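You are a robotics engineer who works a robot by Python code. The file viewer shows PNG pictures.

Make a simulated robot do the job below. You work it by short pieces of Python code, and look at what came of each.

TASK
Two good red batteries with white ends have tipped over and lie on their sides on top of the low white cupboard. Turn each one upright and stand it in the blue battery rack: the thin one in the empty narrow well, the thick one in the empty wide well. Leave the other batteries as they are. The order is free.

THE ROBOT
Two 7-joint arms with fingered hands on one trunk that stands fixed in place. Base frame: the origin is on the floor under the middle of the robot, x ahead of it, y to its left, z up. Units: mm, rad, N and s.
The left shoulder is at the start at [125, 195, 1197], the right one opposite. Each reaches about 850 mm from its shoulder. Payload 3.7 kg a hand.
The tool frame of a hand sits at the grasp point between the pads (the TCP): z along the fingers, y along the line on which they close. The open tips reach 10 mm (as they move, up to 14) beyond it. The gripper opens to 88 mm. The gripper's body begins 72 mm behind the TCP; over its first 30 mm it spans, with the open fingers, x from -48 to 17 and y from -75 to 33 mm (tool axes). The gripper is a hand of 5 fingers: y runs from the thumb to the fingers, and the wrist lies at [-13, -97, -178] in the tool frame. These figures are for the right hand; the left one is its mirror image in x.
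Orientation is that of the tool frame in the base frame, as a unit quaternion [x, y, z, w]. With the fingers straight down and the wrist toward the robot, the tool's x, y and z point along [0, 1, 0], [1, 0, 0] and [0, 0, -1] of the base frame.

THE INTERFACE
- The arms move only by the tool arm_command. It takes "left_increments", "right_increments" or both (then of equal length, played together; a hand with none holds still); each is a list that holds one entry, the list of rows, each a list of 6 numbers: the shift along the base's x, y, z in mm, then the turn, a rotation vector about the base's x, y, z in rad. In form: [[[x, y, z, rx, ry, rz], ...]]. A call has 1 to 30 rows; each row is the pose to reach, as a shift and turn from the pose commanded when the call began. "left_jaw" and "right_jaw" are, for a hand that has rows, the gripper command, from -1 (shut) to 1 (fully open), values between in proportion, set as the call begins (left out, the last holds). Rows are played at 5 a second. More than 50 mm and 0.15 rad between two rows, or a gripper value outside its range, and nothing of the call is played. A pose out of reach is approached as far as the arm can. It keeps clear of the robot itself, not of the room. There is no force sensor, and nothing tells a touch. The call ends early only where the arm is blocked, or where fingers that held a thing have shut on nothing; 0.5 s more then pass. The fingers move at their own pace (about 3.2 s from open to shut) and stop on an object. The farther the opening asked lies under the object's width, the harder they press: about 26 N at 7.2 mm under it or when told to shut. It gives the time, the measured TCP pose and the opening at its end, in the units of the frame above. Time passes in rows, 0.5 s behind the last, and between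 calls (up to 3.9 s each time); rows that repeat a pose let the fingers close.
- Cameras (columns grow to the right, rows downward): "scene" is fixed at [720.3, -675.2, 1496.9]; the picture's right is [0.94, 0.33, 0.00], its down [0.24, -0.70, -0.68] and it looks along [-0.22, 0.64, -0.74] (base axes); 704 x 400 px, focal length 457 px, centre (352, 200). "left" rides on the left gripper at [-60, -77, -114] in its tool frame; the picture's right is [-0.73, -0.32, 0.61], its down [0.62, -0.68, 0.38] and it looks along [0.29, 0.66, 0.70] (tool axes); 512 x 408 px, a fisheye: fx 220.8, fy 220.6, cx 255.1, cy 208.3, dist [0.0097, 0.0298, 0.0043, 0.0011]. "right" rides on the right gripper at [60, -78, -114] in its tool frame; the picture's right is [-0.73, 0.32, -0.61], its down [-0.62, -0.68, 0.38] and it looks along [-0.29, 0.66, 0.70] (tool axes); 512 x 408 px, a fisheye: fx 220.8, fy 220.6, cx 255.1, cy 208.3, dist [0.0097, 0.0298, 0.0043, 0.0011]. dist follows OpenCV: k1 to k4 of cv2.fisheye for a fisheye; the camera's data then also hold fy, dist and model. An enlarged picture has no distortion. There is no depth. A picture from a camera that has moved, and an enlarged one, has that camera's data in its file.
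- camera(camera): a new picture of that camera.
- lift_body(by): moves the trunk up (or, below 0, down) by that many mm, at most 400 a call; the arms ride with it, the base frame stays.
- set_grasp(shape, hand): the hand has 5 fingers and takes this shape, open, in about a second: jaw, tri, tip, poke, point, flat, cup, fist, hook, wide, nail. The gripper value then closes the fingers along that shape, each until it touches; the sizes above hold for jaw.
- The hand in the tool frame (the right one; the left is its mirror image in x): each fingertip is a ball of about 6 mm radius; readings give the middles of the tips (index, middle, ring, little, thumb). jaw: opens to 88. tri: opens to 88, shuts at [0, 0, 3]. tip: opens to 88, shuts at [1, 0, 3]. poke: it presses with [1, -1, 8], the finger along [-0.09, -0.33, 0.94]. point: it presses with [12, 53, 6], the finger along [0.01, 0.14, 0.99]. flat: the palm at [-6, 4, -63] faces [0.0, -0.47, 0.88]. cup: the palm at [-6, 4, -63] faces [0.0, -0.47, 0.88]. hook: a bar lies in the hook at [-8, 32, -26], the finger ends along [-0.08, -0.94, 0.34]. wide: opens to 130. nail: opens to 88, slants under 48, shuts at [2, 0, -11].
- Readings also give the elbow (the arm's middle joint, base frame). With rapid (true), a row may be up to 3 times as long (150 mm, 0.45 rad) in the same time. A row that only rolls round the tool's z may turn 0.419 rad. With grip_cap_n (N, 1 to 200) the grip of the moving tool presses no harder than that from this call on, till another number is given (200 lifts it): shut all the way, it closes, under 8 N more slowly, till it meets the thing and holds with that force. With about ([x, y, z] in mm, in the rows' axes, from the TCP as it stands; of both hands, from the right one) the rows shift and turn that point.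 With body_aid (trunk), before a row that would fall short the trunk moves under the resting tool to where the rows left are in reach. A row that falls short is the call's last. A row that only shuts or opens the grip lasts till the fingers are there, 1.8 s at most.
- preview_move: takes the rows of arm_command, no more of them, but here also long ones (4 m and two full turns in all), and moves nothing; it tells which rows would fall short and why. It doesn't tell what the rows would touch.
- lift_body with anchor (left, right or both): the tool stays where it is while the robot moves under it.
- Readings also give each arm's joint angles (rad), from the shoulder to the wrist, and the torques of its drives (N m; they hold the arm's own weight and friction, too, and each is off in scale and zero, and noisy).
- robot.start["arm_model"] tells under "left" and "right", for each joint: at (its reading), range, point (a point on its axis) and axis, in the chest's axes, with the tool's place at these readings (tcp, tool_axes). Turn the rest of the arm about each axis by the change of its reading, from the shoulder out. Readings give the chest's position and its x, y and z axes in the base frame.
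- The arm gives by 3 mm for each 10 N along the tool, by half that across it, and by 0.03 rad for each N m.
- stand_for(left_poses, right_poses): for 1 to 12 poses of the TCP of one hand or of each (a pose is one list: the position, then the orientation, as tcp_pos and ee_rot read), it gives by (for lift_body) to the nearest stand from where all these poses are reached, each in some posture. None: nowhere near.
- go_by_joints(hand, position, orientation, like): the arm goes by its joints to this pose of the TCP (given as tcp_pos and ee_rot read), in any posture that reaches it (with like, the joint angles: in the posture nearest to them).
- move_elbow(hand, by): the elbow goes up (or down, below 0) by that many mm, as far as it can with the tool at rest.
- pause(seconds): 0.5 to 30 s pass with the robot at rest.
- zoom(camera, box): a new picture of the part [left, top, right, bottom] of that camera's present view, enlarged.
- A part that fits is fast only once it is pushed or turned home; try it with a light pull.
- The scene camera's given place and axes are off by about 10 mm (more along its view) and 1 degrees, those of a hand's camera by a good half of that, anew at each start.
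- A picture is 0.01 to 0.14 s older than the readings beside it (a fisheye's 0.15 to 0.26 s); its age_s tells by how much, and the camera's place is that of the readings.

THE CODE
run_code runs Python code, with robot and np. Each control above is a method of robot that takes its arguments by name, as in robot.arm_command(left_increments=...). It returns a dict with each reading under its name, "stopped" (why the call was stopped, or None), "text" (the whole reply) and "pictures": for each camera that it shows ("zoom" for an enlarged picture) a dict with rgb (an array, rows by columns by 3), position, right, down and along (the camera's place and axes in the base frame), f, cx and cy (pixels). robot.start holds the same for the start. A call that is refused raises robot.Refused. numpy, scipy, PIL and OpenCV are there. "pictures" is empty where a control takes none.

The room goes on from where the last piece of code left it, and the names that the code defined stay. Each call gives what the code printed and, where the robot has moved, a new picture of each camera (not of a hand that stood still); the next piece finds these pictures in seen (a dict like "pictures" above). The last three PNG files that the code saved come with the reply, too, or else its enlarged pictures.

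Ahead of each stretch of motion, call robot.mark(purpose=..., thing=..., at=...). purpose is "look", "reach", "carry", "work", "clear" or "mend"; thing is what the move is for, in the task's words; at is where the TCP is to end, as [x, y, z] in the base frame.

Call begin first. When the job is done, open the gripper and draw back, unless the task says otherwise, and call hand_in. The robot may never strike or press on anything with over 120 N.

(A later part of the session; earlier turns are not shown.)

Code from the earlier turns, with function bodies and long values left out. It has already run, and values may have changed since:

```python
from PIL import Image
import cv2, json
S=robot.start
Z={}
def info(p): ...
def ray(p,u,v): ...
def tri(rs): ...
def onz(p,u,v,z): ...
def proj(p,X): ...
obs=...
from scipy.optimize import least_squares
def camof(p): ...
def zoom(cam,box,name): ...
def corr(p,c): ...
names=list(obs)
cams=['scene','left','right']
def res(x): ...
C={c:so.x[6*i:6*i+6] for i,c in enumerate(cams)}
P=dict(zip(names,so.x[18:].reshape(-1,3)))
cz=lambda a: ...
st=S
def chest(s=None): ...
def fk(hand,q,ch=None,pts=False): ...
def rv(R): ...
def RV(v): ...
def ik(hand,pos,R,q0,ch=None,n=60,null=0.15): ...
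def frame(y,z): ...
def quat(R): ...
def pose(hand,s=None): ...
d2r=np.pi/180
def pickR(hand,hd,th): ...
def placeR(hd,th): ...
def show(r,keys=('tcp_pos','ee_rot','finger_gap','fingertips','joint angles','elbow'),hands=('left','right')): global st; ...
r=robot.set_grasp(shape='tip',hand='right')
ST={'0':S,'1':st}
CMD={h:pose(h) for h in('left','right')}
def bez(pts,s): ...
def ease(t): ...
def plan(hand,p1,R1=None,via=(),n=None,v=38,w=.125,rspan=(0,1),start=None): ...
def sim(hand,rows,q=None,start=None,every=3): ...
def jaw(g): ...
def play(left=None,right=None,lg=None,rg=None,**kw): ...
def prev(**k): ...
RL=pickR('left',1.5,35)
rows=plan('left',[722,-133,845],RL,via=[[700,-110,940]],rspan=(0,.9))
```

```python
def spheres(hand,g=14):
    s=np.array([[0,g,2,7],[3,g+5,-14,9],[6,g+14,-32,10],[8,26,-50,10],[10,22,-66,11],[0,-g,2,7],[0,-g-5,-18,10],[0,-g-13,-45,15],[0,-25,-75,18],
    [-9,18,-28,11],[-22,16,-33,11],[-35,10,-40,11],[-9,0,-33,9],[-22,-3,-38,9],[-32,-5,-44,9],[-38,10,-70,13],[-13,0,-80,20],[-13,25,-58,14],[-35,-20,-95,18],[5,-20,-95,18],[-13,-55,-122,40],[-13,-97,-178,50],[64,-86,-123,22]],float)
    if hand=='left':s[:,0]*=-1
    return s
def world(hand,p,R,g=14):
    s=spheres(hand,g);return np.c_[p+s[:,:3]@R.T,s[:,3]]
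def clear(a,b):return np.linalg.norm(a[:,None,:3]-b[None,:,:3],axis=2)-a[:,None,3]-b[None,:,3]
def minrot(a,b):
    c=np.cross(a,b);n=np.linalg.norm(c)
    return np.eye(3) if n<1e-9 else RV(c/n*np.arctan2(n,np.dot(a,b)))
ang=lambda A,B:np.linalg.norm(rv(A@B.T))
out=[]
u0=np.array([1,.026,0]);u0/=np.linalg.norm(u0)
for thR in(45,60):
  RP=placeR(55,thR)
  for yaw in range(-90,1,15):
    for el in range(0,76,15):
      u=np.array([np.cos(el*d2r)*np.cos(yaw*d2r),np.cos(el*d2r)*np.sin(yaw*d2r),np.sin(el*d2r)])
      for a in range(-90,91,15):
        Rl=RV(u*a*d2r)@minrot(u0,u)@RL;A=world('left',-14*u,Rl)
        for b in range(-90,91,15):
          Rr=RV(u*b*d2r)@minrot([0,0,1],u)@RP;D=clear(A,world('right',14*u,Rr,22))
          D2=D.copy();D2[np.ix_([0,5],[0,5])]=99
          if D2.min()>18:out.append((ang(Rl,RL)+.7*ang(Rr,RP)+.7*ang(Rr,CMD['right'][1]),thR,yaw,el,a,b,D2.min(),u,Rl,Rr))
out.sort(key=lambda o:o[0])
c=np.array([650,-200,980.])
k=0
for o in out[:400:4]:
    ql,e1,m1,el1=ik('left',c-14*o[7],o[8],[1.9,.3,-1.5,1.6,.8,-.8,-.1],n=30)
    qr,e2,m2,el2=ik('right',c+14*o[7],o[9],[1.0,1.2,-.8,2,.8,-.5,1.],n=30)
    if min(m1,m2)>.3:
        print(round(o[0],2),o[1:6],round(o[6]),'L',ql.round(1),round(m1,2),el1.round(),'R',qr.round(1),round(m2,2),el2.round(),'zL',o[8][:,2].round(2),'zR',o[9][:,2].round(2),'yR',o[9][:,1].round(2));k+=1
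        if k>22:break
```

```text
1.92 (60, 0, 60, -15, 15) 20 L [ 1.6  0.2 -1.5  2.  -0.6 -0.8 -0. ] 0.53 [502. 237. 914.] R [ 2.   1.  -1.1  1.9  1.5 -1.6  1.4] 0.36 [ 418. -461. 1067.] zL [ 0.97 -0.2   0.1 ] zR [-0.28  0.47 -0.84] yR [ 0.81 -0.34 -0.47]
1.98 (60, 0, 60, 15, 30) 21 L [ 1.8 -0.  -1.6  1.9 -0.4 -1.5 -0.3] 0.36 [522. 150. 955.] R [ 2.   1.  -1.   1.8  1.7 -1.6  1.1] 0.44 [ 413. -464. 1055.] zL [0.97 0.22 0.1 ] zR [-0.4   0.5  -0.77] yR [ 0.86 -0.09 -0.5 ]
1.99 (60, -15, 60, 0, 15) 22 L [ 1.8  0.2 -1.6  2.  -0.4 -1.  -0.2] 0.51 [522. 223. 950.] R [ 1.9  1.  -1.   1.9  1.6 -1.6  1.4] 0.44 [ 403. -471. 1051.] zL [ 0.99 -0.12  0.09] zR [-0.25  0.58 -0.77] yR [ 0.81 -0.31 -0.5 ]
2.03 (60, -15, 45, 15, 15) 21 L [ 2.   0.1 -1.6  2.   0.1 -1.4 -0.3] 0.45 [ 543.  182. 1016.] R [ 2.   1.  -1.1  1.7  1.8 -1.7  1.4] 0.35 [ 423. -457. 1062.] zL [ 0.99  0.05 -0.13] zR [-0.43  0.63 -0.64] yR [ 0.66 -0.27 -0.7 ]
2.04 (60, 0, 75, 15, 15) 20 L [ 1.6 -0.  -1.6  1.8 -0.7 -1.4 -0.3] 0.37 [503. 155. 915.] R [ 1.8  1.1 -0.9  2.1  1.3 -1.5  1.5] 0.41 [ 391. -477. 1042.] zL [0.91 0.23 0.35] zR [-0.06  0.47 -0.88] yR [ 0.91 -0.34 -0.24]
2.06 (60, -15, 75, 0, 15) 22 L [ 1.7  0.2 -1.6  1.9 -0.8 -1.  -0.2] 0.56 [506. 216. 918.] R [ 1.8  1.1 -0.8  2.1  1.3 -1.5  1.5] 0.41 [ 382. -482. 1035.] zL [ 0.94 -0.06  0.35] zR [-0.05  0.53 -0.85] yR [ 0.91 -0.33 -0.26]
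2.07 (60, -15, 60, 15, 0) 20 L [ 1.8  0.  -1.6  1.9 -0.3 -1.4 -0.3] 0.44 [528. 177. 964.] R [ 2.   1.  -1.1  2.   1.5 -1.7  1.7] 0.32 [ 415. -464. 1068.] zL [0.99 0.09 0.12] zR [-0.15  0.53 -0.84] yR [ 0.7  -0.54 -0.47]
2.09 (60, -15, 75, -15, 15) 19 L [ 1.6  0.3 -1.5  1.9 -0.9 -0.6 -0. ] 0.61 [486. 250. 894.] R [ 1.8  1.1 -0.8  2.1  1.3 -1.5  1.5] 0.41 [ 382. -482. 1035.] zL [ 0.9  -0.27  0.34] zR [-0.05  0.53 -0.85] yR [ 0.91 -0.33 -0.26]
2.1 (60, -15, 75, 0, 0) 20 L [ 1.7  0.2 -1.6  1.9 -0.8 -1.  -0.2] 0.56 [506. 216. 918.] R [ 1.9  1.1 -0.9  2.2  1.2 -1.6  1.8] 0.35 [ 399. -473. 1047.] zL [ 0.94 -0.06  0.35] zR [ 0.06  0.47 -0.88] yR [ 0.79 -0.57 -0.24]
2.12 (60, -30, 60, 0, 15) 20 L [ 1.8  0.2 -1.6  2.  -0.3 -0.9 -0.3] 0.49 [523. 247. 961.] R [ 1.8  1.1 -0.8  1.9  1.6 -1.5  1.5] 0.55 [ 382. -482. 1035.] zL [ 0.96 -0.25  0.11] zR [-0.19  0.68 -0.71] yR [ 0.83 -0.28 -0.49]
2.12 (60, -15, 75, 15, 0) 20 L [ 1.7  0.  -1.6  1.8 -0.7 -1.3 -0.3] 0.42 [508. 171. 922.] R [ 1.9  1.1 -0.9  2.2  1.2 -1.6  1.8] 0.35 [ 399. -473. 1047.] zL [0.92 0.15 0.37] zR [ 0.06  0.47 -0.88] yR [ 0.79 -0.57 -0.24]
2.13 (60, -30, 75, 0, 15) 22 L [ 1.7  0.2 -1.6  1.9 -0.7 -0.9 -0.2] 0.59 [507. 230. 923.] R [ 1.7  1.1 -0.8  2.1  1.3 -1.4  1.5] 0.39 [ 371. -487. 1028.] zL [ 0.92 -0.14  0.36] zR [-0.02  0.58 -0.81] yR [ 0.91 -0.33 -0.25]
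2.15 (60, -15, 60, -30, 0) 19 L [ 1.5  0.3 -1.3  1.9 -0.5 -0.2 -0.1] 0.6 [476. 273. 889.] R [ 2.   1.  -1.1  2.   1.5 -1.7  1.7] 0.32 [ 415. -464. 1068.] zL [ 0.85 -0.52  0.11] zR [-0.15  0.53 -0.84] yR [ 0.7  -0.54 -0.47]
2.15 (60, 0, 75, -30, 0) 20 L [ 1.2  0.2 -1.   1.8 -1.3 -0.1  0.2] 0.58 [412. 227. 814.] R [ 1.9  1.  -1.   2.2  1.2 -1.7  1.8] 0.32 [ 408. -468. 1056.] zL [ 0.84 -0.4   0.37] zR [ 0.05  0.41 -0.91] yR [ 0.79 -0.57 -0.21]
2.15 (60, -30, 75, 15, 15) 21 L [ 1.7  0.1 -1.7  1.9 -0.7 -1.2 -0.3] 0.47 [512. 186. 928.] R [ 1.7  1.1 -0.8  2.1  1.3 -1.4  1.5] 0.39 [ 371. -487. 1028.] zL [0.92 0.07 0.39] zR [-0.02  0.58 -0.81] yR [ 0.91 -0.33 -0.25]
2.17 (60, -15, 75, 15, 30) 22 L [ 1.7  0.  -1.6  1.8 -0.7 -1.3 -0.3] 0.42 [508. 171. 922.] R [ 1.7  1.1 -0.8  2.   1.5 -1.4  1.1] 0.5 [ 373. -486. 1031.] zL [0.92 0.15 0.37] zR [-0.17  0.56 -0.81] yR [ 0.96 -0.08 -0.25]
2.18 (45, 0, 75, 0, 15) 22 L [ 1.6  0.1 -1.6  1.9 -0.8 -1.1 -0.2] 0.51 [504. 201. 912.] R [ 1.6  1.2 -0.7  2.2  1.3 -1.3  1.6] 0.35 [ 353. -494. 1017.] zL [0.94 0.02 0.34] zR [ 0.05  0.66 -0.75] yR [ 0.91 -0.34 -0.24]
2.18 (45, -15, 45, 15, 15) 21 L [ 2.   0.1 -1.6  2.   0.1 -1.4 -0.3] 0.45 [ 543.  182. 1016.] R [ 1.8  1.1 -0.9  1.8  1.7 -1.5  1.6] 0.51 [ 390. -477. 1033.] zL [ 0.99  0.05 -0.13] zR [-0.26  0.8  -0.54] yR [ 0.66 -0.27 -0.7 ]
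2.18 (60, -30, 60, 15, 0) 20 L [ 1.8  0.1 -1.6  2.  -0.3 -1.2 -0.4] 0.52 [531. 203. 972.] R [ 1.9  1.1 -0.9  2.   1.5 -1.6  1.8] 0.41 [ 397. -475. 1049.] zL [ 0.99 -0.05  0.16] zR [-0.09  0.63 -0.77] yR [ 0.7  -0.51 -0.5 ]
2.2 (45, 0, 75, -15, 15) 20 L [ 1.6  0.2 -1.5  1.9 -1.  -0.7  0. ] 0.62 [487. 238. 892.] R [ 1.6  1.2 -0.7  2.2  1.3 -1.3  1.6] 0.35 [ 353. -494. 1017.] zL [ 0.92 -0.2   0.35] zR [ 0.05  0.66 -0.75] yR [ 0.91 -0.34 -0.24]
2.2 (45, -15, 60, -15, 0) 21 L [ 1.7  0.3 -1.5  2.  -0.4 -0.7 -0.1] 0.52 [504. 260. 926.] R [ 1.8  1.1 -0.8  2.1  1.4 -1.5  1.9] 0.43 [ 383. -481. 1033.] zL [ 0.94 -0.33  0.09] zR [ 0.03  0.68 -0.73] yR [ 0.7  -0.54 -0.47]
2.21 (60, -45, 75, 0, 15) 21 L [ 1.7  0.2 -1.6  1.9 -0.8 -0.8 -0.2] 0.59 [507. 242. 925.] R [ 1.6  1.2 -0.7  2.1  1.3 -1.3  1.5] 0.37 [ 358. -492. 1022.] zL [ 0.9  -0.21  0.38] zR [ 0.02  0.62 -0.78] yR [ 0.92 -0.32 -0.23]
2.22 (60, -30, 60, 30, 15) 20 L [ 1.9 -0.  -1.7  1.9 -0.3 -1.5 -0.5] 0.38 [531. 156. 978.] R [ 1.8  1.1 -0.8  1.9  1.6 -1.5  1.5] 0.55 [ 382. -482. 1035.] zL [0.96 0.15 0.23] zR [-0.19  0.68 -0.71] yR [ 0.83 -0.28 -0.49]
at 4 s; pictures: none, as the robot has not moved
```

```python
def uv(yaw,el):return np.array([np.cos(el*d2r)*np.cos(yaw*d2r),np.cos(el*d2r)*np.sin(yaw*d2r),np.sin(el*d2r)])
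uH=uv(-20,62);RP=placeR(55,60)
RlH=minrot(u0,uH)@RL;RrH=RV(uH*15*d2r)@minrot([0,0,1],uH)@RP
R0=CMD['right'][1];Rw=RV(.68*rv(RrH@R0.T))@R0
rowsR=plan('right',[585,-360,965],Rw,via=[[450,-394,950]],n=20)
sim('right',rowsR);print(Rw)
def camat(hand,p,R):
    p0,R0=pose(hand,S);c=dict(S['pictures'][hand]);T=R@R0.T
    c['position']=p+T@(np.array(c['position'])-p0)
    for k in('right','down','along'):c[k]=T@np.array(c[k])
    return c
cc=camat('right',np.array([585,-360,965.]),Rw);print(cc['position'],proj(cc,[P['wellN'],P['wellW'],P['c3'],P['c4'],P['thick-']]))
prev(left=rows,right=rowsR)
```

```text
0 [ 395.379 -393.696  860.233] [ 0.559  2.555 -0.904  2.506  0.916 -0.053  1.208] 0.0 0.01 [ 246. -400. 1346.]
3 [ 410.014 -393.133  880.447] [ 0.465  2.566 -0.864  2.467  0.843  0.125  1.42 ] 72.7 0.0 [ 272. -396. 1344.]
6 [ 435.033 -390.679  906.128] [ 0.492  2.566 -0.799  2.394  0.345  0.242  2.069] 93.2 0.0 [ 266. -395. 1346.]
9 [ 469.45  -385.425  930.275] [ 0.555  2.566 -0.69   2.289 -0.107  0.36   2.669] 53.8 0.0 [ 252. -393. 1350.]
12 [ 509.746 -377.579  948.46 ] [ 0.542  2.566 -0.564  2.172 -0.235  0.47   2.952] 16.7 0.0 [ 258. -391. 1351.]
15 [ 549.321 -368.707  959.378] [ 0.453  2.566 -0.463  2.059 -0.147  0.532  3.002] 12.4 0.0 [ 283. -388. 1348.]
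18 [ 579.041 -361.494  964.295] [ 0.369  2.566 -0.401  1.974 -0.049  0.567  3.002] 18.2 0.0 [ 306. -387. 1342.]
19 [ 585. -360.  965.] [ 0.352  2.566 -0.389  1.956 -0.03   0.573  3.002] 19.5 0.0 [ 311. -387. 1340.]
[[ 0.366  0.886 -0.285]
 [ 0.874 -0.221  0.434]
 [ 0.321 -0.408 -0.855]]
[ 569.132 -340.299 1111.413] [[262.641 231.143]
 [266.745 209.606]
 [158.201 218.924]
 [172.134 175.123]
 [126.999 144.655]]
every row is in reach
left fingertips at the last pose, as now bent (base frame): [[724.0, -182.0, 843.0], [705.0, -132.0, 881.0], [712.0, -129.0, 895.0], [717.0, -127.0, 905.0], [721.0, -84.0, 844.0]]
right fingertips at the last pose, as now bent (base frame): [[627.0, -370.0, 943.0], [590.0, -383.0, 996.0], [584.0, -397.0, 998.0], [580.0, -406.0, 998.0], [540.0, -349.0, 984.0]]
at 4 s; pictures: scene
```

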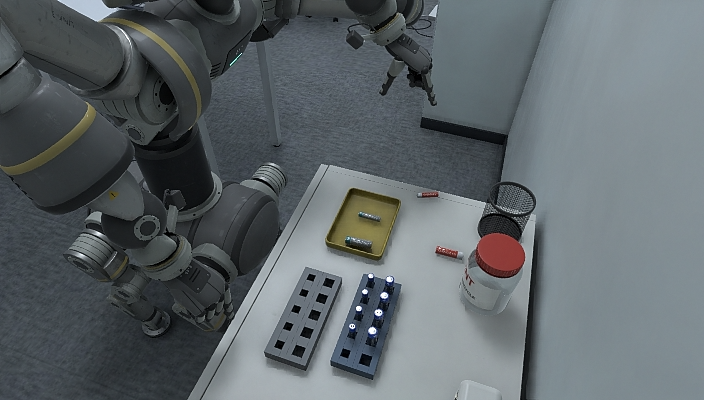

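```python
for pw,fr in [([560,-370,965],.4),([560,-385,965],.55),([590,-400,965],.5),([520,-360,965],.5)]:
    Rw=RV(fr*rv(RrH@R0.T))@R0
    cc=camat('right',np.array(pw,float),Rw);print(pw,fr,cc['position'],proj(cc,[P['wellN'],P['wellW'],P['c3'],P['c4'],P['thick-']]).round().tolist())
    print(ik('right',np.array(pw,float),Rw,[1.5,1.3,-.7,2.2,1.2,-1.3,1.5]))
Rw=placeR(45,60)
for pw in [[600,-385,965],[610,-350,965],[570,-370,965]]:
    cc=camat('right',np.array(pw,float),Rw);print(pw,cc['position'],proj(cc,[P['wellN'],P['wellW'],P['c3'],P['c4'],P['thick-']]).round().tolist())
    qw=ik('right',np.array(pw,float),Rw,[1.5,1.3,-.7,2.2,1.2,-1.3,1.5]);print(qw)
q0=np.array(st['right_joint angles'])
for s in np.linspace(0,1,9):
    p,R,J=fk('right',q0+s*(qw[0]-q0),pts=True);print(p.round(),R[:,2],J[3][0].round())
for p,R in [([661,-388,830],placeR(55,60)),([628,-388,826],placeR(45,38)),([664,-2,793],pickR('right',23,38)),([690,-220,970],RrH)]:
    print(ik('right',np.array(p,float),R,[1.3,1.,-.7,2,1.2,-1.,0.5]))
```

```text
[560, -370, 965] 0.4 [ 536.902 -332.885 1107.006] [[250.0, 215.0], [257.0, 195.0], [150.0, 183.0], [172.0, 144.0], [133.0, 107.0]]
(array([ 1.504,  1.565, -0.655,  2.04 ,  1.654, -1.464,  0.736]), np.float64(3.323632244515522e-12), np.float64(0.47366429873698923), array([ 246.92 , -528.488, 1088.806]))
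[560, -385, 965] 0.55 [ 541.1   -356.998 1109.691] [[245.0, 211.0], [251.0, 191.0], [144.0, 190.0], [163.0, 150.0], [123.0, 119.0]]
(array([ 1.411,  1.628, -0.61 ,  1.987,  1.737, -1.386,  0.735]), np.float64(5.521532476461035e-12), np.float64(0.5263314048574144), array([ 231.918, -529.044, 1101.749]))
[590, -400, 965] 0.5 [ 569.782 -368.9   1108.877] [[227.0, 227.0], [234.0, 206.0], [126.0, 202.0], [146.0, 160.0], [108.0, 125.0]]
(array([ 1.585,  1.5  , -0.725,  1.861,  1.655, -1.489,  0.668]), np.float64(1.3137389187754293e-12), np.float64(0.5181947821687412), array([ 264.9  , -526.35 , 1077.304]))
[520, -360, 965] 0.5 [ 499.782 -328.9   1108.877] [[267.0, 192.0], [272.0, 174.0], [169.0, 168.0], [188.0, 131.0], [146.0, 101.0]]
(array([ 1.375,  1.782, -0.626,  2.169,  1.792, -1.27 ,  0.781]), np.float64(3.4118836084755915e-13), np.float64(0.3439194915512478), array([ 196.818, -524.879, 1137.405]))
[600, -385, 965] [ 540.909 -333.606 1091.268] [[228.0, 289.0], [219.0, 269.0], [124.0, 336.0], [114.0, 286.0], [55.0, 280.0]]
(array([ 1.401,  1.826, -0.8  ,  2.318,  1.046, -0.93 ,  1.781]), np.float64(4.4632797445073606e-12), np.float64(0.1952975368210006), array([ 185.474, -523.251, 1141.792]))
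[610, -350, 965] [ 550.909 -298.606 1091.268] [[255.0, 287.0], [245.0, 267.0], [152.0, 336.0], [139.0, 287.0], [74.0, 281.0]]
(array([ 1.37 ,  1.694, -0.705,  2.36 ,  0.988, -1.096,  1.849]), np.float64(2.885129832896993e-12), np.float64(0.1537453662235242), array([ 217.66 , -528.47 , 1114.165]))
[570, -370, 965] [ 510.909 -318.606 1091.268] [[230.0, 267.0], [222.0, 248.0], [130.0, 310.0], [121.0, 265.0], [64.0, 261.0]]
(array([ 1.494,  1.899, -0.895,  2.433,  1.024, -0.931,  1.842]), np.float64(6.71935265306036e-12), np.float64(0.08051367437766288), array([ 161.845, -518.412, 1150.706]))
[ 392. -395.  856.] [-0.323  0.    -0.946] [ 239. -408. 1340.]
[ 415. -397.  860.] [-0.244  0.049 -0.969] [ 211. -427. 1324.]
[ 439. -398.  867.] [-0.16   0.098 -0.982] [ 188. -445. 1303.]
[ 462. -397.  876.] [-0.073  0.147 -0.986] [ 170. -462. 1279.]
[ 485. -394.  888.] [ 0.015  0.195 -0.981] [ 157. -477. 1254.]
[ 508. -390.  903.] [ 0.104  0.24  -0.965] [ 150. -490. 1227.]
[ 530. -385.  920.] [ 0.191  0.282 -0.94 ] [ 148. -501. 1200.]
[ 551. -378.  941.] [ 0.274  0.32  -0.907] [ 152. -511. 1174.]
[ 570. -370.  965.] [ 0.354  0.354 -0.866] [ 162. -518. 1151.]
(array([ 0.744,  1.512, -0.434,  2.019,  0.795, -0.686,  1.616]), np.float64(1.3351082230143328e-10), np.float64(0.4943226669052394), array([ 247.719, -527.282, 1054.709]))
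(array([ 1.615,  1.673, -1.594,  2.121, -0.158, -0.433,  2.831]), np.float64(1.3613405796770367e-08), np.float64(0.17052610601981133), array([ 212.369, -529.927, 1084.389]))
(array([ 1.452,  0.67 , -1.089,  1.89 ,  1.295, -0.86 , -1.234]), np.float64(4.649263341656313e-13), np.float64(0.6227875397626259), array([ 433.874, -381.539,  910.109]))
(array([ 1.899,  1.058, -1.02 ,  1.807,  1.528, -1.436,  1.34 ]), np.float64(3.473830498777626e-13), np.float64(0.571256995188145), array([ 399.052, -473.325, 1047.655]))
at 4 s; pictures: none, as the robot has not moved
```

```python
robot.mark(purpose='reach',thing='thick red battery',at=[722,-133,845])
r=play(left=rows,lg=32)
ST['2']=st
p=robot.camera(camera='left')['pictures']['left'];Z['left_2']=dict(p,cam='left')
c=proj(p,[(P['thick+']+P['thick-'])/2,pose('left')[0]]);print(c)
zoom('left',[c[0,0]-45,c[0,1]-45,c[0,0]+45,c[0,1]+45],'Lthick2')
zoom('left',[c[1,0]-45,c[1,1]-45,c[1,0]+45,c[1,1]+45],'Lfing2')
zoom('scene',[390,185,490,275],'S2')
```

```text
t 8.1 stopped None chest [199.9, -0.8, 1094.0] [0.8241, 0.0, -0.5664]
left {'tcp_pos': [721.7, -133.4, 843.4], 'ee_rot': [0.954, 0.012, 0.3, -0.004], 'finger_gap': 31.4, 'fingertips': [[-0.3, 22.4, 3.6], [6.5, -2.9, -39.8], [21.7, -5.7, -45.6], [30.5, -6.8, -51.5], [-0.3, -21.9, 1.7]], 'joint angles': [2.009, 0.271, -1.623, 1.641, 0.873, -0.766, -0.126], 'elbow': [538.5, 253.6, 1029.9]}
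left err [-0.3 -0.4 -1.6] [ 0.     0.002 -0.001] torques [16.62, -1.41, 7.11, 0.5, -0.19, 0.36, 0.23]
[[303.886 259.979]
 [255.686 250.758]]
at 8 s; pictures: scene, left, 041_zoom.png, 042_zoom.png, 043_zoom.png
```

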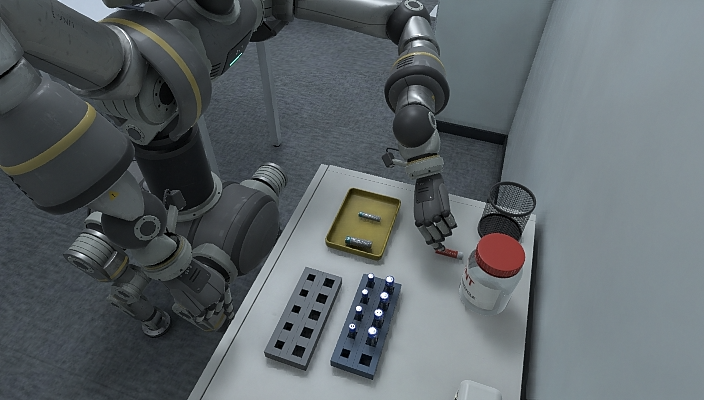

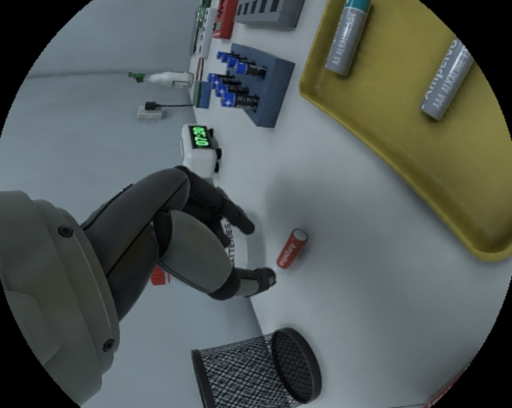

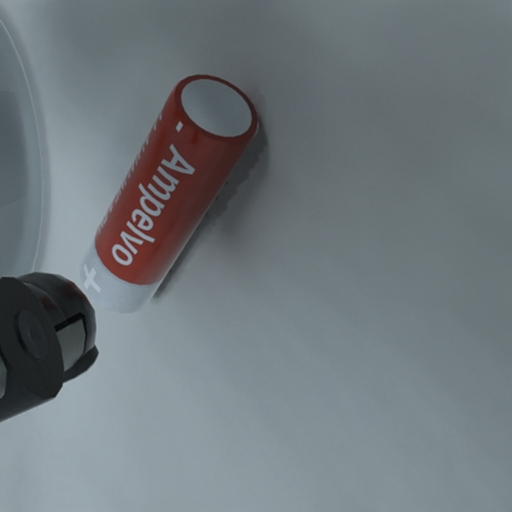

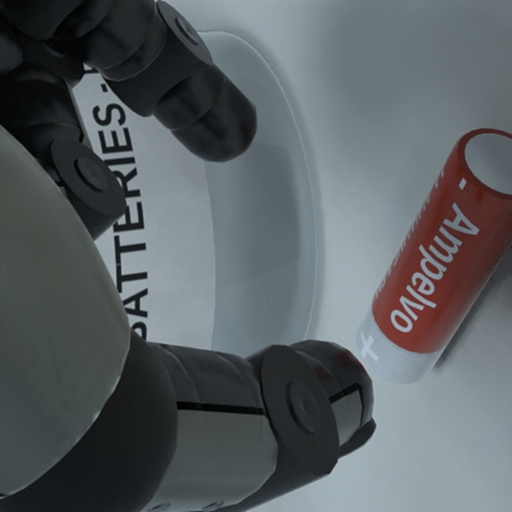

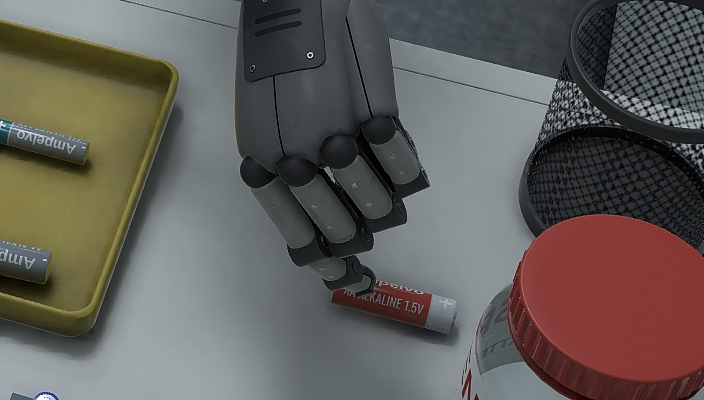

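```python
zoom('left',[205,35,305,135],'Lrack2')
zoom('left',[305,10,385,90],'LtrayA2')
zoom('left',[405,70,465,130],'LtrayB2')
def sheet(names,fn,cols=2,marks=None):
    ims=[Z[n]['rgb'].copy() for n in names]
    H=max(i.shape[0] for i in ims);W=max(i.shape[1] for i in ims)
    out=np.zeros((H*((len(ims)+cols-1)//cols),W*cols,3),np.uint8)
    for k,i in enumerate(ims):out[k//cols*H:k//cols*H+i.shape[0],k%cols*W:k%cols*W+i.shape[1]]=(255*(i/255.)**.75)
    Image.fromarray(out).save(fn)
sheet(['Lrack2','Lbat1'],'a.png');sheet(['LtrayA2','LtrayB2'],'b.png');sheet(['Lthick1','Lthin1'],'c.png')
```

```text
at 8 s; pictures: a.png, b.png, c.png
```

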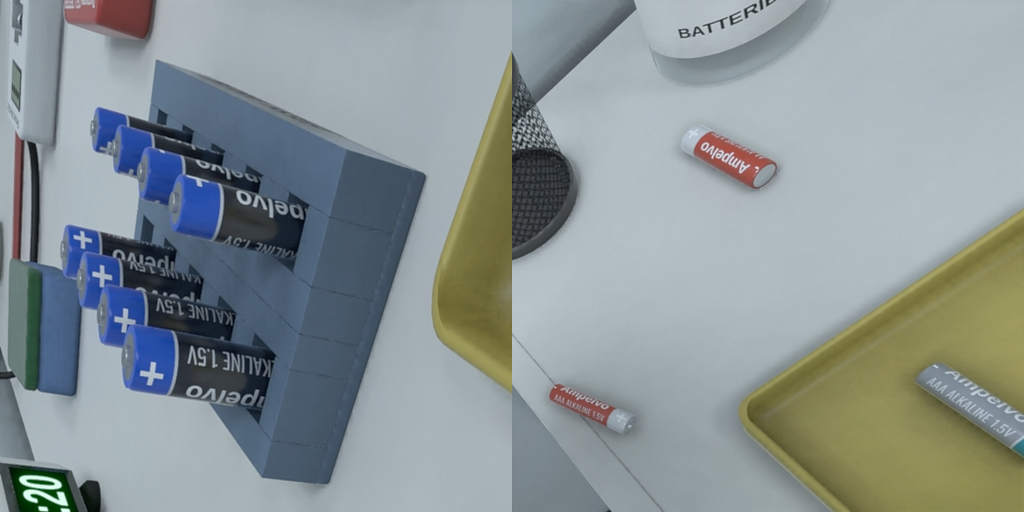

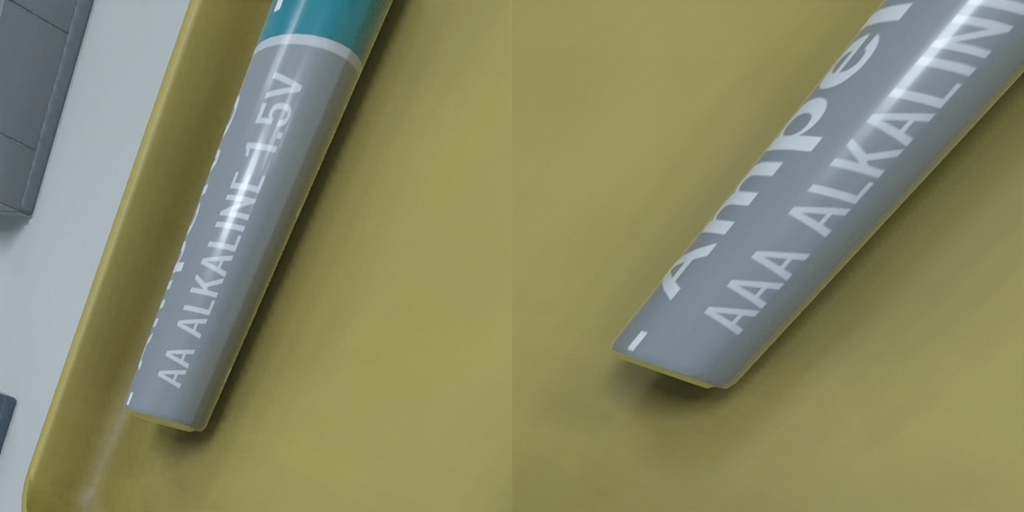

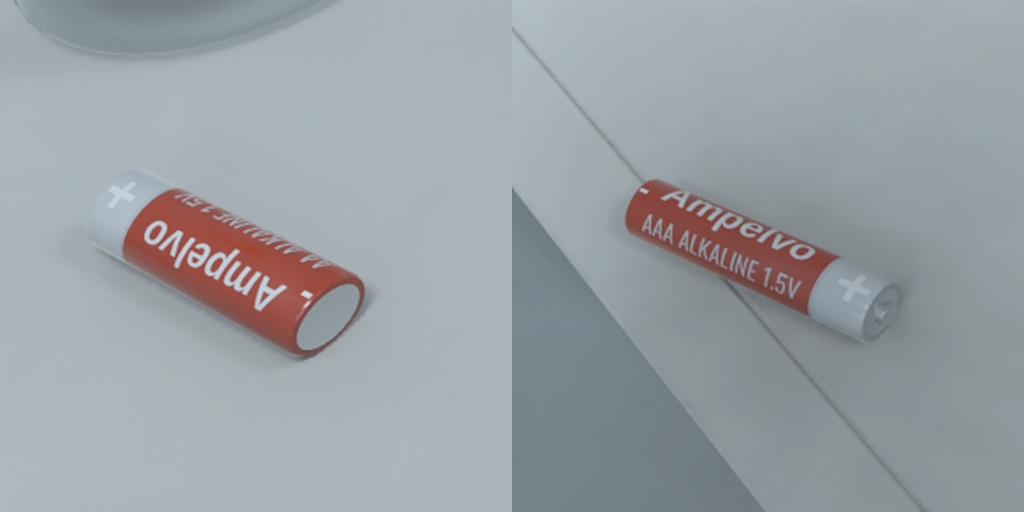

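```python
for k in ('lid','cuptop','cupbot'):obs.pop(k,None)
def add(view,**k):
    for n,(u,v) in k.items():
        n=n.replace('_p','+').replace('_m','-');obs.setdefault(n,[]);obs[n]=[o for o in obs[n] if o[0]!=view]+[(view,u,v)]
add('Lrack2',c1=(156,60),c3=(346,149),c4=(264,477),n4=(174,203),w4=(127,358),b3=(426,175),b4=(329,484))
add('Rrack1',c1=(341,468),c2=(385,396),c3=(93,169),wellN=(332,420),wellW=(354,388),n1=(335,326),w1=(370,283),n4=(179,121),w4=(225,79),b3=(77,215))
add('Rrack',b3=(107,223))
add('Lthick1',thick_m=(328,317),kx=(121,195),ko=(157,235))
add('Lthick2',thick_m=(217,107),kx=(91,279),ko=(122,255))
add('Lthin1',thin_p=(371,314),no=(290,251));add('thin',no=(303,197))
tipobs=[('Lfing2','2','left',0,221,124),('Lfing1','1','left',0,278,123),('Lfing1','1','left',4,393,418),('Lhand1','1','left',0,485,358),('Lhand1','1','left',4,310,324)]
def vid(a):return (camof(Z[a]),)+tuple(np.round(Z[a]['position'],0))
def tipw(s,h,i):
    p,R=pose(h,s);return p+R@np.array(s[h+'_fingertips'][i])
def BA():
    global C,P,V,names
    names=[k for k in obs if len(obs[k])>1 or k=='b4']
    vs=sorted({vid(o[0]) for k in names for o in obs[k] if camof(Z[o[0]])!='scene'})
    views={o[0] for k in names for o in obs[k]}
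    nv=len(vs)
    def unpack(x):return {c:x[6*i:6*i+6] for i,c in enumerate(cams)},dict(zip(vs,x[18:18+6*nv].reshape(-1,6))),dict(zip(names,x[18+6*nv:].reshape(-1,3)))
    def res(x,verbose=False):
        C,V,P=unpack(x);r=[]
        for c in cams:
            s=1 if c=='scene' else .55
            r+=list(C[c][:3]/(7*s))+list(C[c][3:]/(.012*s))
        for v in vs:r+=list(V[v][:3]/.35)+list(V[v][3:]/.0015)
        cc={a:corr(Z[a],C[camof(Z[a])]+V.get(vid(a),0)) for a in views}
        for k in names:
            for a,u,v in obs[k]:
                sg=1.2 if k not in('thick+','thin-') else 3
                if a=='thin':sg*=3
                e=proj(cc[a],P[k])[0]-[u,v];r+=list(e/sg)
                if verbose and np.linalg.norm(e)>2.5*sg:print('big',k,a,e)
        for a,s,h,i,u,v in tipobs:
            o,d=ray(corr(Z[a],C[camof(Z[a])]),u,v);e=np.cross(tipw(ST[s],h,i)-o,d);r+=list(e/1.)
            if verbose:print('tip',a,i,e)
        zs=[P[k][2] for k in['c1','c2','c3','c4','wellN','wellW']];r+=list((zs-np.mean(zs))/.2)
        zs=[P['thin+'][2]-5.25,P['thin-'][2]-5.25,P['thick+'][2]-7.2,P['thick-'][2]-7.2,P['tc1'][2],P['tc2'][2],P['b3'][2],P['b4'][2]];r+=list((zs-np.mean(zs))/.3)
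        r+=[(P['n1'][2]-P['n4'][2])/.2,(P['w1'][2]-P['w4'][2])/.2]
        return np.array(r)
    x0=np.r_[np.concatenate([C[c] for c in cams]),np.zeros(6*nv),np.concatenate([tri([ray(cz(a),u,w) for a,u,w in obs[k]])[0] if len(obs[k])>1 else [680,-238,784] for k in names])]
    so=least_squares(res,x0,x_scale='jac',loss='soft_l1',f_scale=2);print('cost',so.cost,len(so.fun),len(x0))
    res(so.x,True);C,V,P=unpack(so.x)
    sd=np.sqrt(np.diag(np.linalg.inv(so.jac.T@so.jac)));sC,_,sP=unpack(sd)
    for c in cams:print(c,C[c],sC[c])
    for k in names:print(k,P[k].round(1),sP[k].round(1))
V={}
def cz(a):return corr(Z[a],C[camof(Z[a])]+V.get(vid(a),0))
BA()
```

```text
cost 39.3545386764272 221 111
big tc1 scene0 [5.661 1.276]
tip Lfing2 0 [-0.202 -0.21  -0.062]
tip Lfing1 0 [-0.029 -0.411 -0.259]
tip Lfing1 4 [0.261 1.367 0.83 ]
tip Lhand1 0 [-0.446 -0.334 -0.419]
tip Lhand1 4 [-1.174  0.345  0.915]
scene [ 1.787  6.256 11.444  0.01   0.019 -0.   ] [3.627 3.853 3.146 0.004 0.004 0.003]
left [ 2.935 -0.828 -9.544  0.002 -0.014  0.007] [0.763 0.761 0.978 0.003 0.003 0.003]
right [ 0.205 -2.596 -1.451  0.006  0.005  0.006] [1.715 1.609 1.224 0.004 0.003 0.003]
thin+ [650.2 -10.8 804. ] [0.7 0.6 0.9]
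thin- [690.6   6.1 804. ] [1.3 1.2 0.9]
thick+ [ 764.6 -134.6  805.9] [1.5 1.4 0.9]
thick- [ 715.  -136.2  805.9] [0.8 0.7 0.9]
wellN [ 624.  -384.4  818.4] [1.2 1.3 0.9]
wellW [ 655.8 -384.6  818.4] [1.2 1.3 0.9]
c1 [ 605.9 -402.1  818.4] [1.2 1.4 0.9]
c2 [ 674.  -402.4  818.3] [1.3 1.4 0.9]
c3 [ 606.4 -238.1  818.4] [0.8 1.  0.8]
c4 [ 674.2 -238.2  818.3] [0.9 1.  0.8]
n1 [ 623.6 -352.4  846.5] [1.1 1.3 0.8]
w1 [ 655.7 -352.4  852.5] [1.2 1.2 0.8]
n4 [ 624.2 -256.   846.5] [0.9 1.  0.8]
w4 [ 656.4 -255.9  852.5] [0.9 1.  0.8]
tc1 [442.2  19.  798.7] [1.8 1.8 0.9]
tc2 [887.3  20.8 798.7] [1.5 1.3 0.9]
b3 [ 606.7 -238.3  798.8] [0.8 1.  0.8]
b4 [ 674.4 -238.8  798.7] [0.9 1.3 0.9]
kx [ 760.1 -134.7  812.8] [1.4 1.  1.1]
ko [ 747.5 -131.8  812.5] [1.3 0.9 1.1]
no [664.3  -8.2 808.6] [0.8 0.6 1.1]
at 8 s; pictures: none, as the robot has not moved
```

```python
def aim(hand,p,R=None):
    """commanded pose that makes the measured pose equal p,R"""
    pm,Rm=pose(hand);pc,Rc=CMD[hand]
    return pc+np.array(p)-pm,(Rc if R is None else R@Rm.T@Rc)
u0=P['thick+']-P['thick-'];u0/=np.linalg.norm(u0)
pin=P['thick-']+11*u0+[0,0,1.0]
tg=pin-3*pose('left')[1][:,2];print(tg)
p1,R1=aim('left',tg)
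robot.mark(purpose='reach',thing='thick red battery',at=tg.tolist())
r=play(left=plan('left',p1,R1,n=5),lg=26)
ST['3']=st
zoom('left',[215,210,305,300],'Lfing3')
zoom('scene',[410,225,480,275],'S3')
```

```text
[ 724.258 -135.877  809.333]
t 9.5 stopped None chest [199.5, -0.8, 1094.4] [0.8247, 0.0, -0.5655]
left {'tcp_pos': [725.2, -137.2, 810.5], 'ee_rot': [0.954, 0.012, 0.3, -0.004], 'finger_gap': 26.0, 'fingertips': [[0.0, 17.9, 3.0], [6.8, -2.7, -38.6], [21.7, -5.7, -45.6], [30.5, -6.8, -51.5], [0.0, -19.8, 2.3]], 'joint angles': [1.96, 0.248, -1.66, 1.583, 0.813, -0.709, -0.112], 'elbow': [538.3, 248.7, 1009.3]}
left err [ 0.642 -1.723 -0.433] [ 0.     0.002 -0.001] torques [16.78, -2.06, 6.89, 0.94, -0.04, 0.4, 0.16]
at 9 s; pictures: scene, left, 049_zoom.png, 050_zoom.png
```

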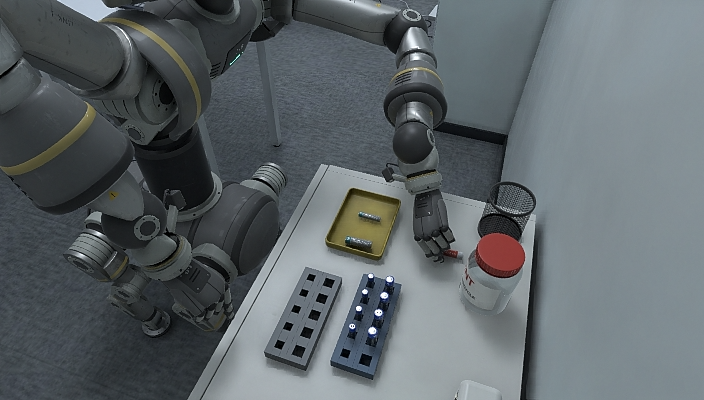

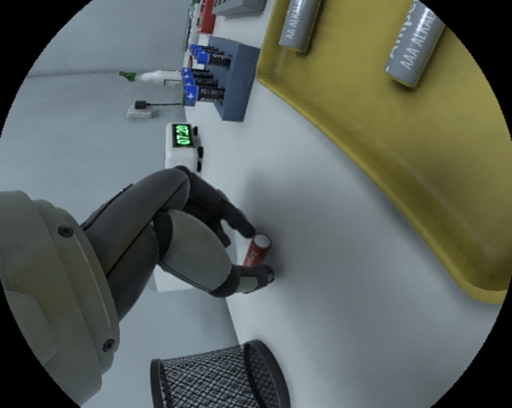

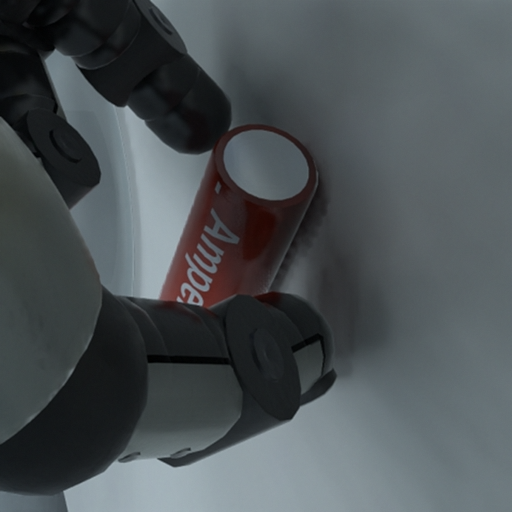

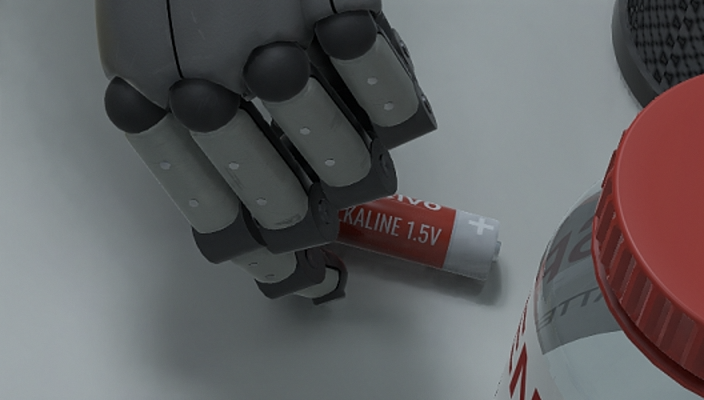

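```python
add('Lfing3',thick_m=(266,165));tipobs.append(('Lfing3','3','left',0,194,117))
BA()
print('tips',tipw(st,'left',0),tipw(st,'left',4))
def ring(c,a,r,n=40):
    a=np.array(a)/np.linalg.norm(a);e=np.cross(a,[.1,.2,1]);e/=np.linalg.norm(e);f=np.cross(a,e)
    t=np.linspace(0,2*np.pi,n+1)[:,None];return c+r*(np.cos(t)*e+np.sin(t)*f)
def overlay(name,lines,fn,cam=None,sc=2):
    cam=cam or cz(name);im=cv2.resize((255*(Z[name]['rgb']/255.)**.7).astype(np.uint8),None,fx=sc,fy=sc,interpolation=cv2.INTER_CUBIC)
    for L in lines:cv2.polylines(im,[np.round(proj(cam,L)*sc*8).astype(np.int32)],False,(0,255,0),1,cv2.LINE_AA,3)
    Image.fromarray(im).save(fn)
def cyl(c,a,r,L,cam):
    s=np.cross(a,c-cam['position']);s/=np.linalg.norm(s)
    return [ring(c,a,r),ring(c+a*L,a,r),np.array([c+r*s,c+r*s+L*a]),np.array([c-r*s,c-r*s+L*a])]
def balls(h,cam,s=None):return [ring(tipw(s or st,h,i),tipw(s or st,h,i)-cam['position'],5.8) for i in(0,4)]
for n in('Lfing3','S3'):overlay(n,cyl(P['thick-'],u0,7.2,49.3,cz(n))+balls('left',cz(n)),n+'.png')
```

```text
cost 41.273360049180006 232 117
big tc1 scene0 [5.68  1.292]
tip Lfing2 0 [-0.095 -0.117  0.002]
tip Lfing1 0 [-0.108 -0.289 -0.278]
tip Lfing1 4 [0.143 1.468 0.853]
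tip Lhand1 0 [-0.351 -0.258 -0.323]
tip Lhand1 4 [-1.038  0.389  0.933]
tip Lfing3 0 [-0.155  0.015 -0.343]
scene [ 1.983  6.216 12.219  0.01   0.018  0.   ] [3.586 3.847 3.104 0.004 0.004 0.003]
left [ 3.044 -0.637 -9.531  0.003 -0.014  0.006] [0.719 0.726 0.968 0.003 0.003 0.003]
right [ 0.131 -2.931 -1.649  0.006  0.006  0.006] [1.714 1.568 1.2   0.004 0.003 0.003]
thin+ [650.  -11.1 804.7] [0.7 0.6 0.8]
thin- [690.4   5.8 804.6] [1.3 1.2 0.8]
thick+ [ 764.2 -134.7  806.6] [1.4 1.3 0.8]
thick- [ 714.7 -136.2  806.5] [0.8 0.7 0.7]
wellN [ 623.8 -384.1  819. ] [1.2 1.3 0.8]
wellW [ 655.6 -384.3  819. ] [1.2 1.3 0.8]
c1 [ 605.7 -401.8  819. ] [1.1 1.4 0.8]
c2 [ 673.8 -402.1  818.9] [1.3 1.3 0.8]
c3 [ 606.4 -237.9  818.9] [0.8 1.  0.7]
c4 [ 674.  -238.1  818.9] [0.8 1.  0.8]
n1 [ 623.5 -352.2  847. ] [1.1 1.2 0.7]
w1 [ 655.6 -352.2  853. ] [1.1 1.2 0.7]
n4 [ 624.1 -255.9  847. ] [0.9 1.  0.7]
w4 [ 656.3 -255.8  853. ] [0.9 1.  0.7]
tc1 [442.4  18.8 799.4] [1.8 1.8 0.8]
tc2 [886.8  20.4 799.3] [1.4 1.3 0.8]
b3 [ 606.6 -238.2  799.4] [0.8 1.  0.8]
b4 [ 674.1 -238.7  799.4] [0.9 1.3 0.8]
kx [ 759.9 -134.9  813.2] [1.4 0.9 1.1]
ko [ 747.3 -131.9  812.9] [1.3 0.9 1.1]
no [664.1  -8.4 809.1] [0.8 0.6 1. ]
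tips [ 727.369 -155.05   808.032] [ 726.015 -117.372  808.623]
at 9 s; pictures: Lfing3.png, S3.png
```

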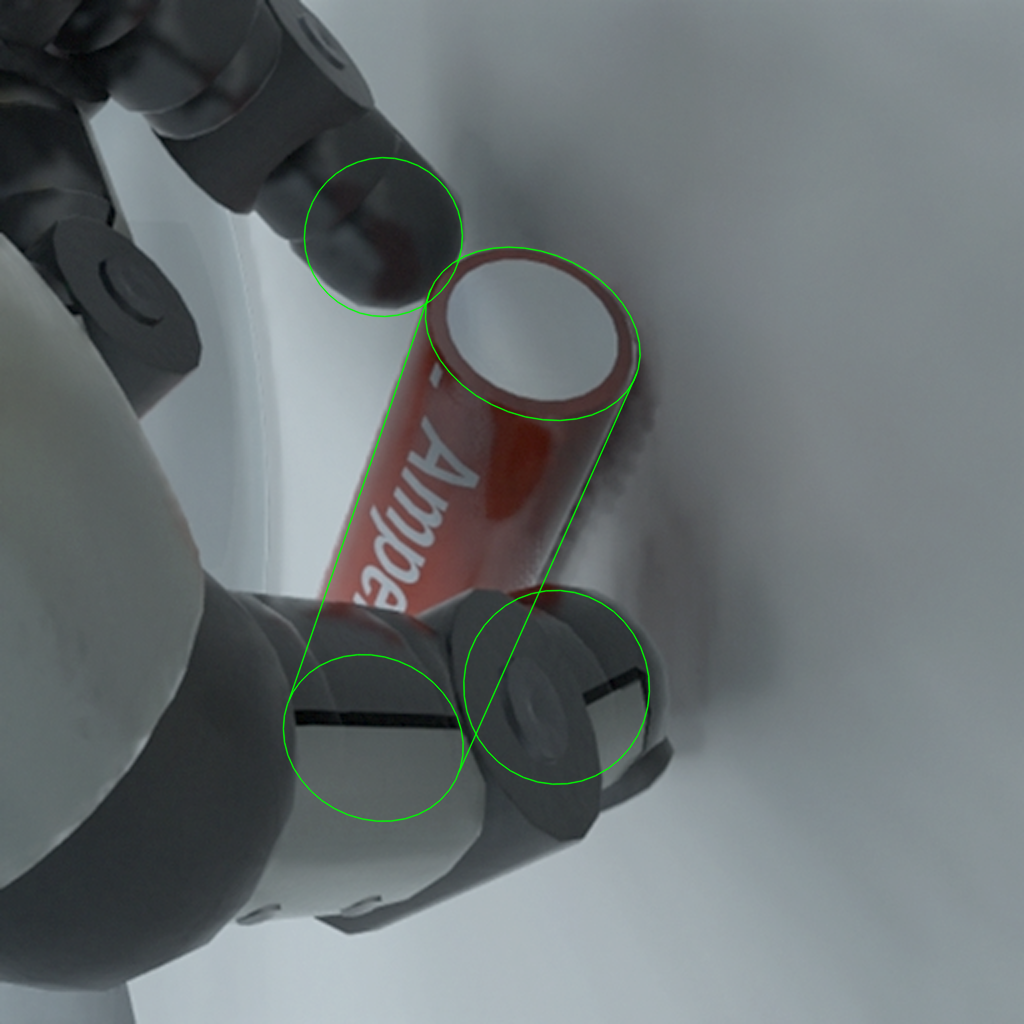

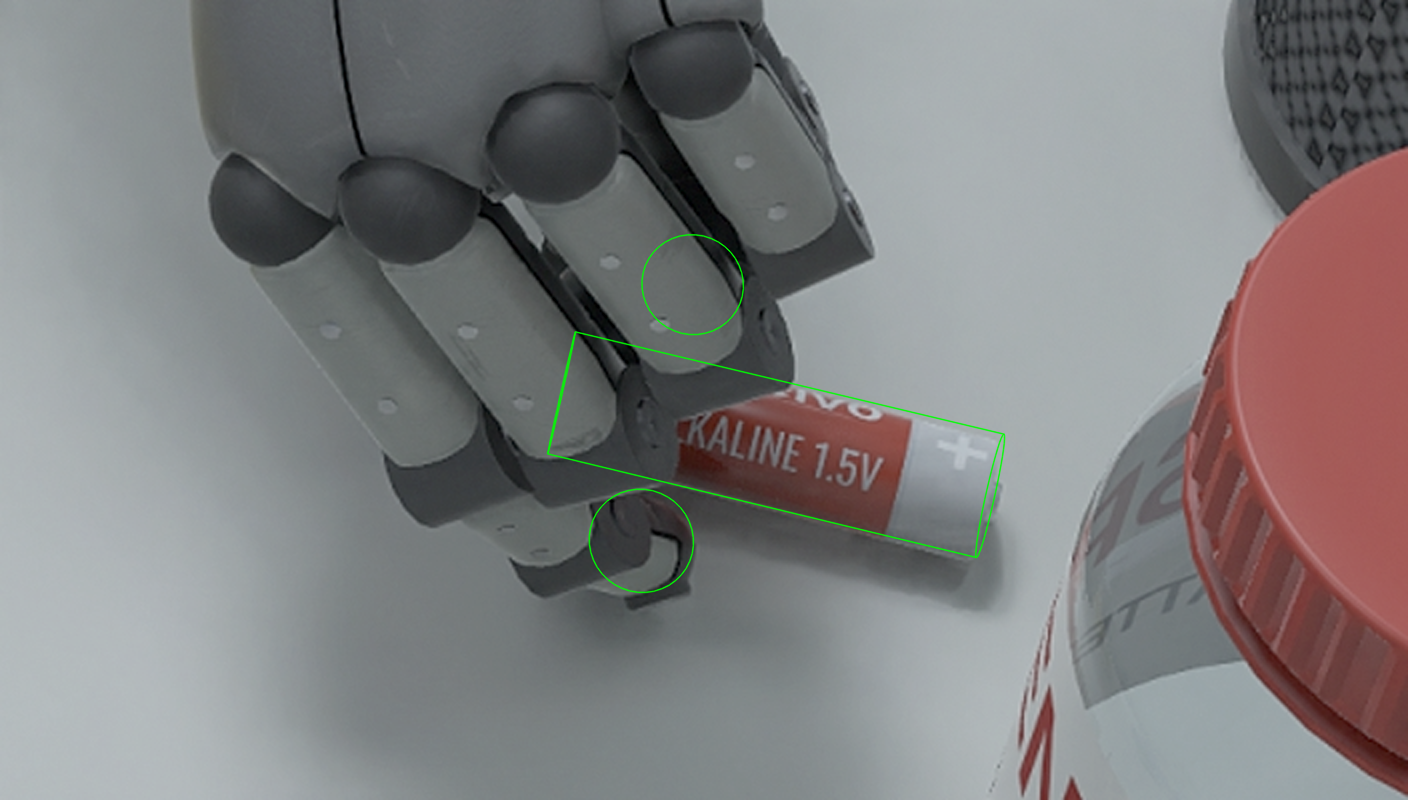

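```python
robot.mark(purpose='reach',thing='thick red battery',at=[725,-137,809])
r=play(left=[[0,0,-1.0,0,0,0],[0,0,-1.3,0,0,0],[0,0,-1.3,0,0,0],[0,0,-1.3,0,0,0]],lg=0,grip_cap_n=10)
print(r['text'][:300])
zoom('left',[215,210,305,300],'Lfing4')
r=robot.zoom(camera='scene',box=[410,225,480,275]);show(r,hands=['left'])
print('tips',tipw(st,'left',0),tipw(st,'left',4))
```

```text
t 10.7 stopped None chest [199.4, -0.8, 1094.4] [0.8248, 0.0, -0.5655]
left {'tcp_pos': [725.0, -138.5, 809.5], 'ee_rot': [0.953, 0.012, 0.302, -0.002], 'finger_gap': 8.7, 'fingertips': [[-1.2, 9.7, 3.7], [6.8, -3.1, -40.0], [20.8, -5.8, -47.5], [31.1, -7.2, -53.1], [0.1, -11.5, 2.2]], 'joint angles': [1.958, 0.25, -1.658, 1.585, 0.81, -0.707, -0.11], 'elbow': [537.5, 246.6, 1010.4]}
left err [ 0.442 -3.023 -0.133] [-0.003 -0.003 -0.002] torques [15.62, -0.06, 5.17, 1.1, 0.09, -0.12, 0.22]
t: 10.7
left_tcp_pos: [725.0, -138.5, 809.5]
left_ee_rot: [0.953, 0.012, 0.302, -0.002]
left_finger_gap: 8.7
left_shape: tip
left_fingertips: [[-1.2, 9.7, 3.7], [6.8, -3.1, -40.0], [20.8, -5.8, -47.5], [31.1, -7.2, -53.1], [0.1, -11.5, 2.2]]
left_joint angles: [1.958, 0.25, -1.658, 1.585, 0.81, -0.7
Traceback (most recent call last):
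  File "code19", line 6, in <module>
    r=robot.zoom(camera='scene',box=[410,225,480,275]);show(r,hands=['left'])
                                                       ~~~~^^^^^^^^^^^^^^^^^^
  File "code8", line 5, in show
    print('t',r['t'],'stopped',r['stopped'],'chest',r['chest position'],r['chest axes'][0])
              ~^^^^^
KeyError: 't'
at 11 s; pictures: scene, left, 053_zoom.png, 054_zoom.png
```

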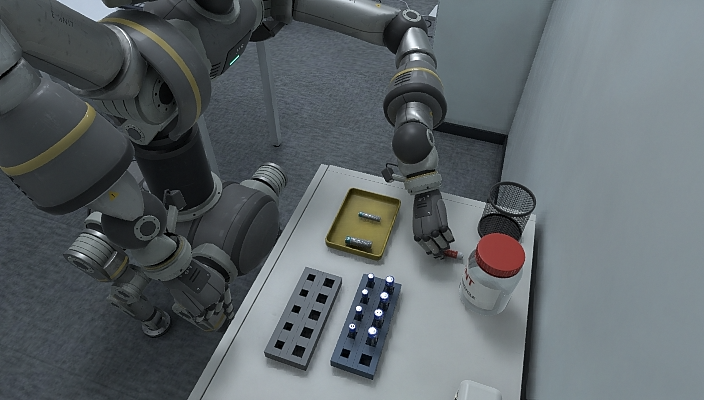

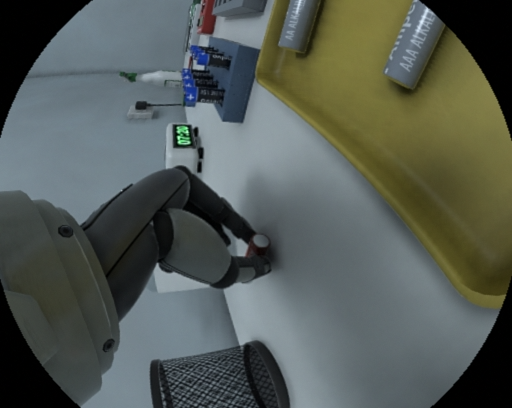

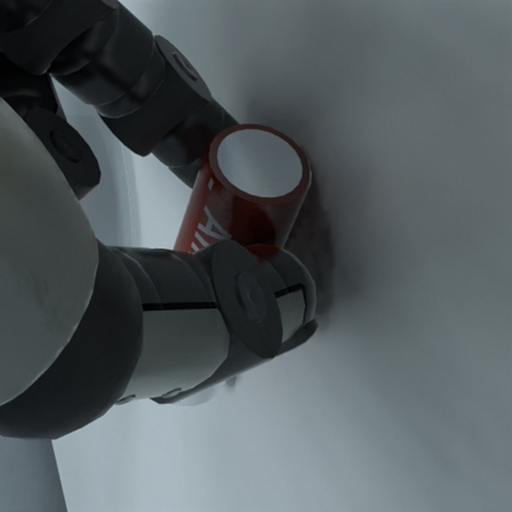

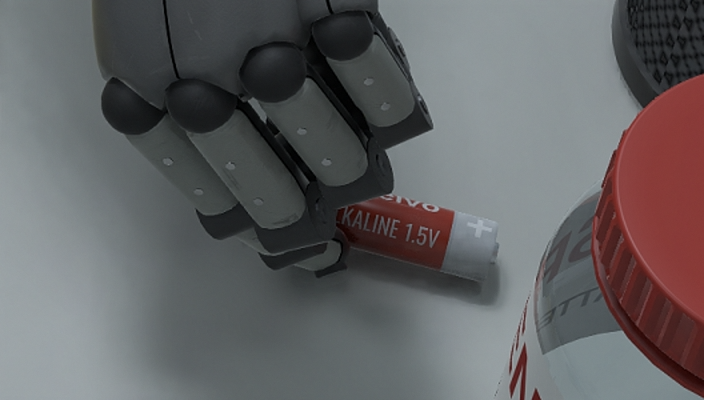

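```python
robot.mark(purpose='carry',thing='thick red battery',at=[680,-215,960])
r=play(left=[[0,0,4,0,0,0],[0,0,11,0,0,0],[-1,0,20,0,0,0],[-3,-1,30,0,0,0]])
ST['5']=st
zoom('left',[215,210,305,300],'Lfing5')
zoom('scene',[410,210,480,260],'S5')
```

```text
t 11.9 stopped None chest [199.5, -0.9, 1094.4] [0.8248, 0.0001, -0.5655]
left {'tcp_pos': [721.8, -138.6, 838.0], 'ee_rot': [0.954, 0.012, 0.301, -0.004], 'finger_gap': 8.5, 'fingertips': [[0.2, 10.4, 4.0], [7.4, -2.1, -47.8], [21.1, -4.4, -52.5], [31.5, -5.8, -58.4], [0.1, -11.5, 2.2]], 'joint angles': [2.004, 0.257, -1.634, 1.623, 0.862, -0.756, -0.115], 'elbow': [541.3, 249.7, 1024.4]}
left err [ 0.242 -2.123 -1.633] [ 0.    -0.    -0.001] torques [17.42, -1.53, 7.43, 1.61, -0.1, 0.26, 0.24]
at 12 s; pictures: scene, left, 057_zoom.png, 058_zoom.png
```

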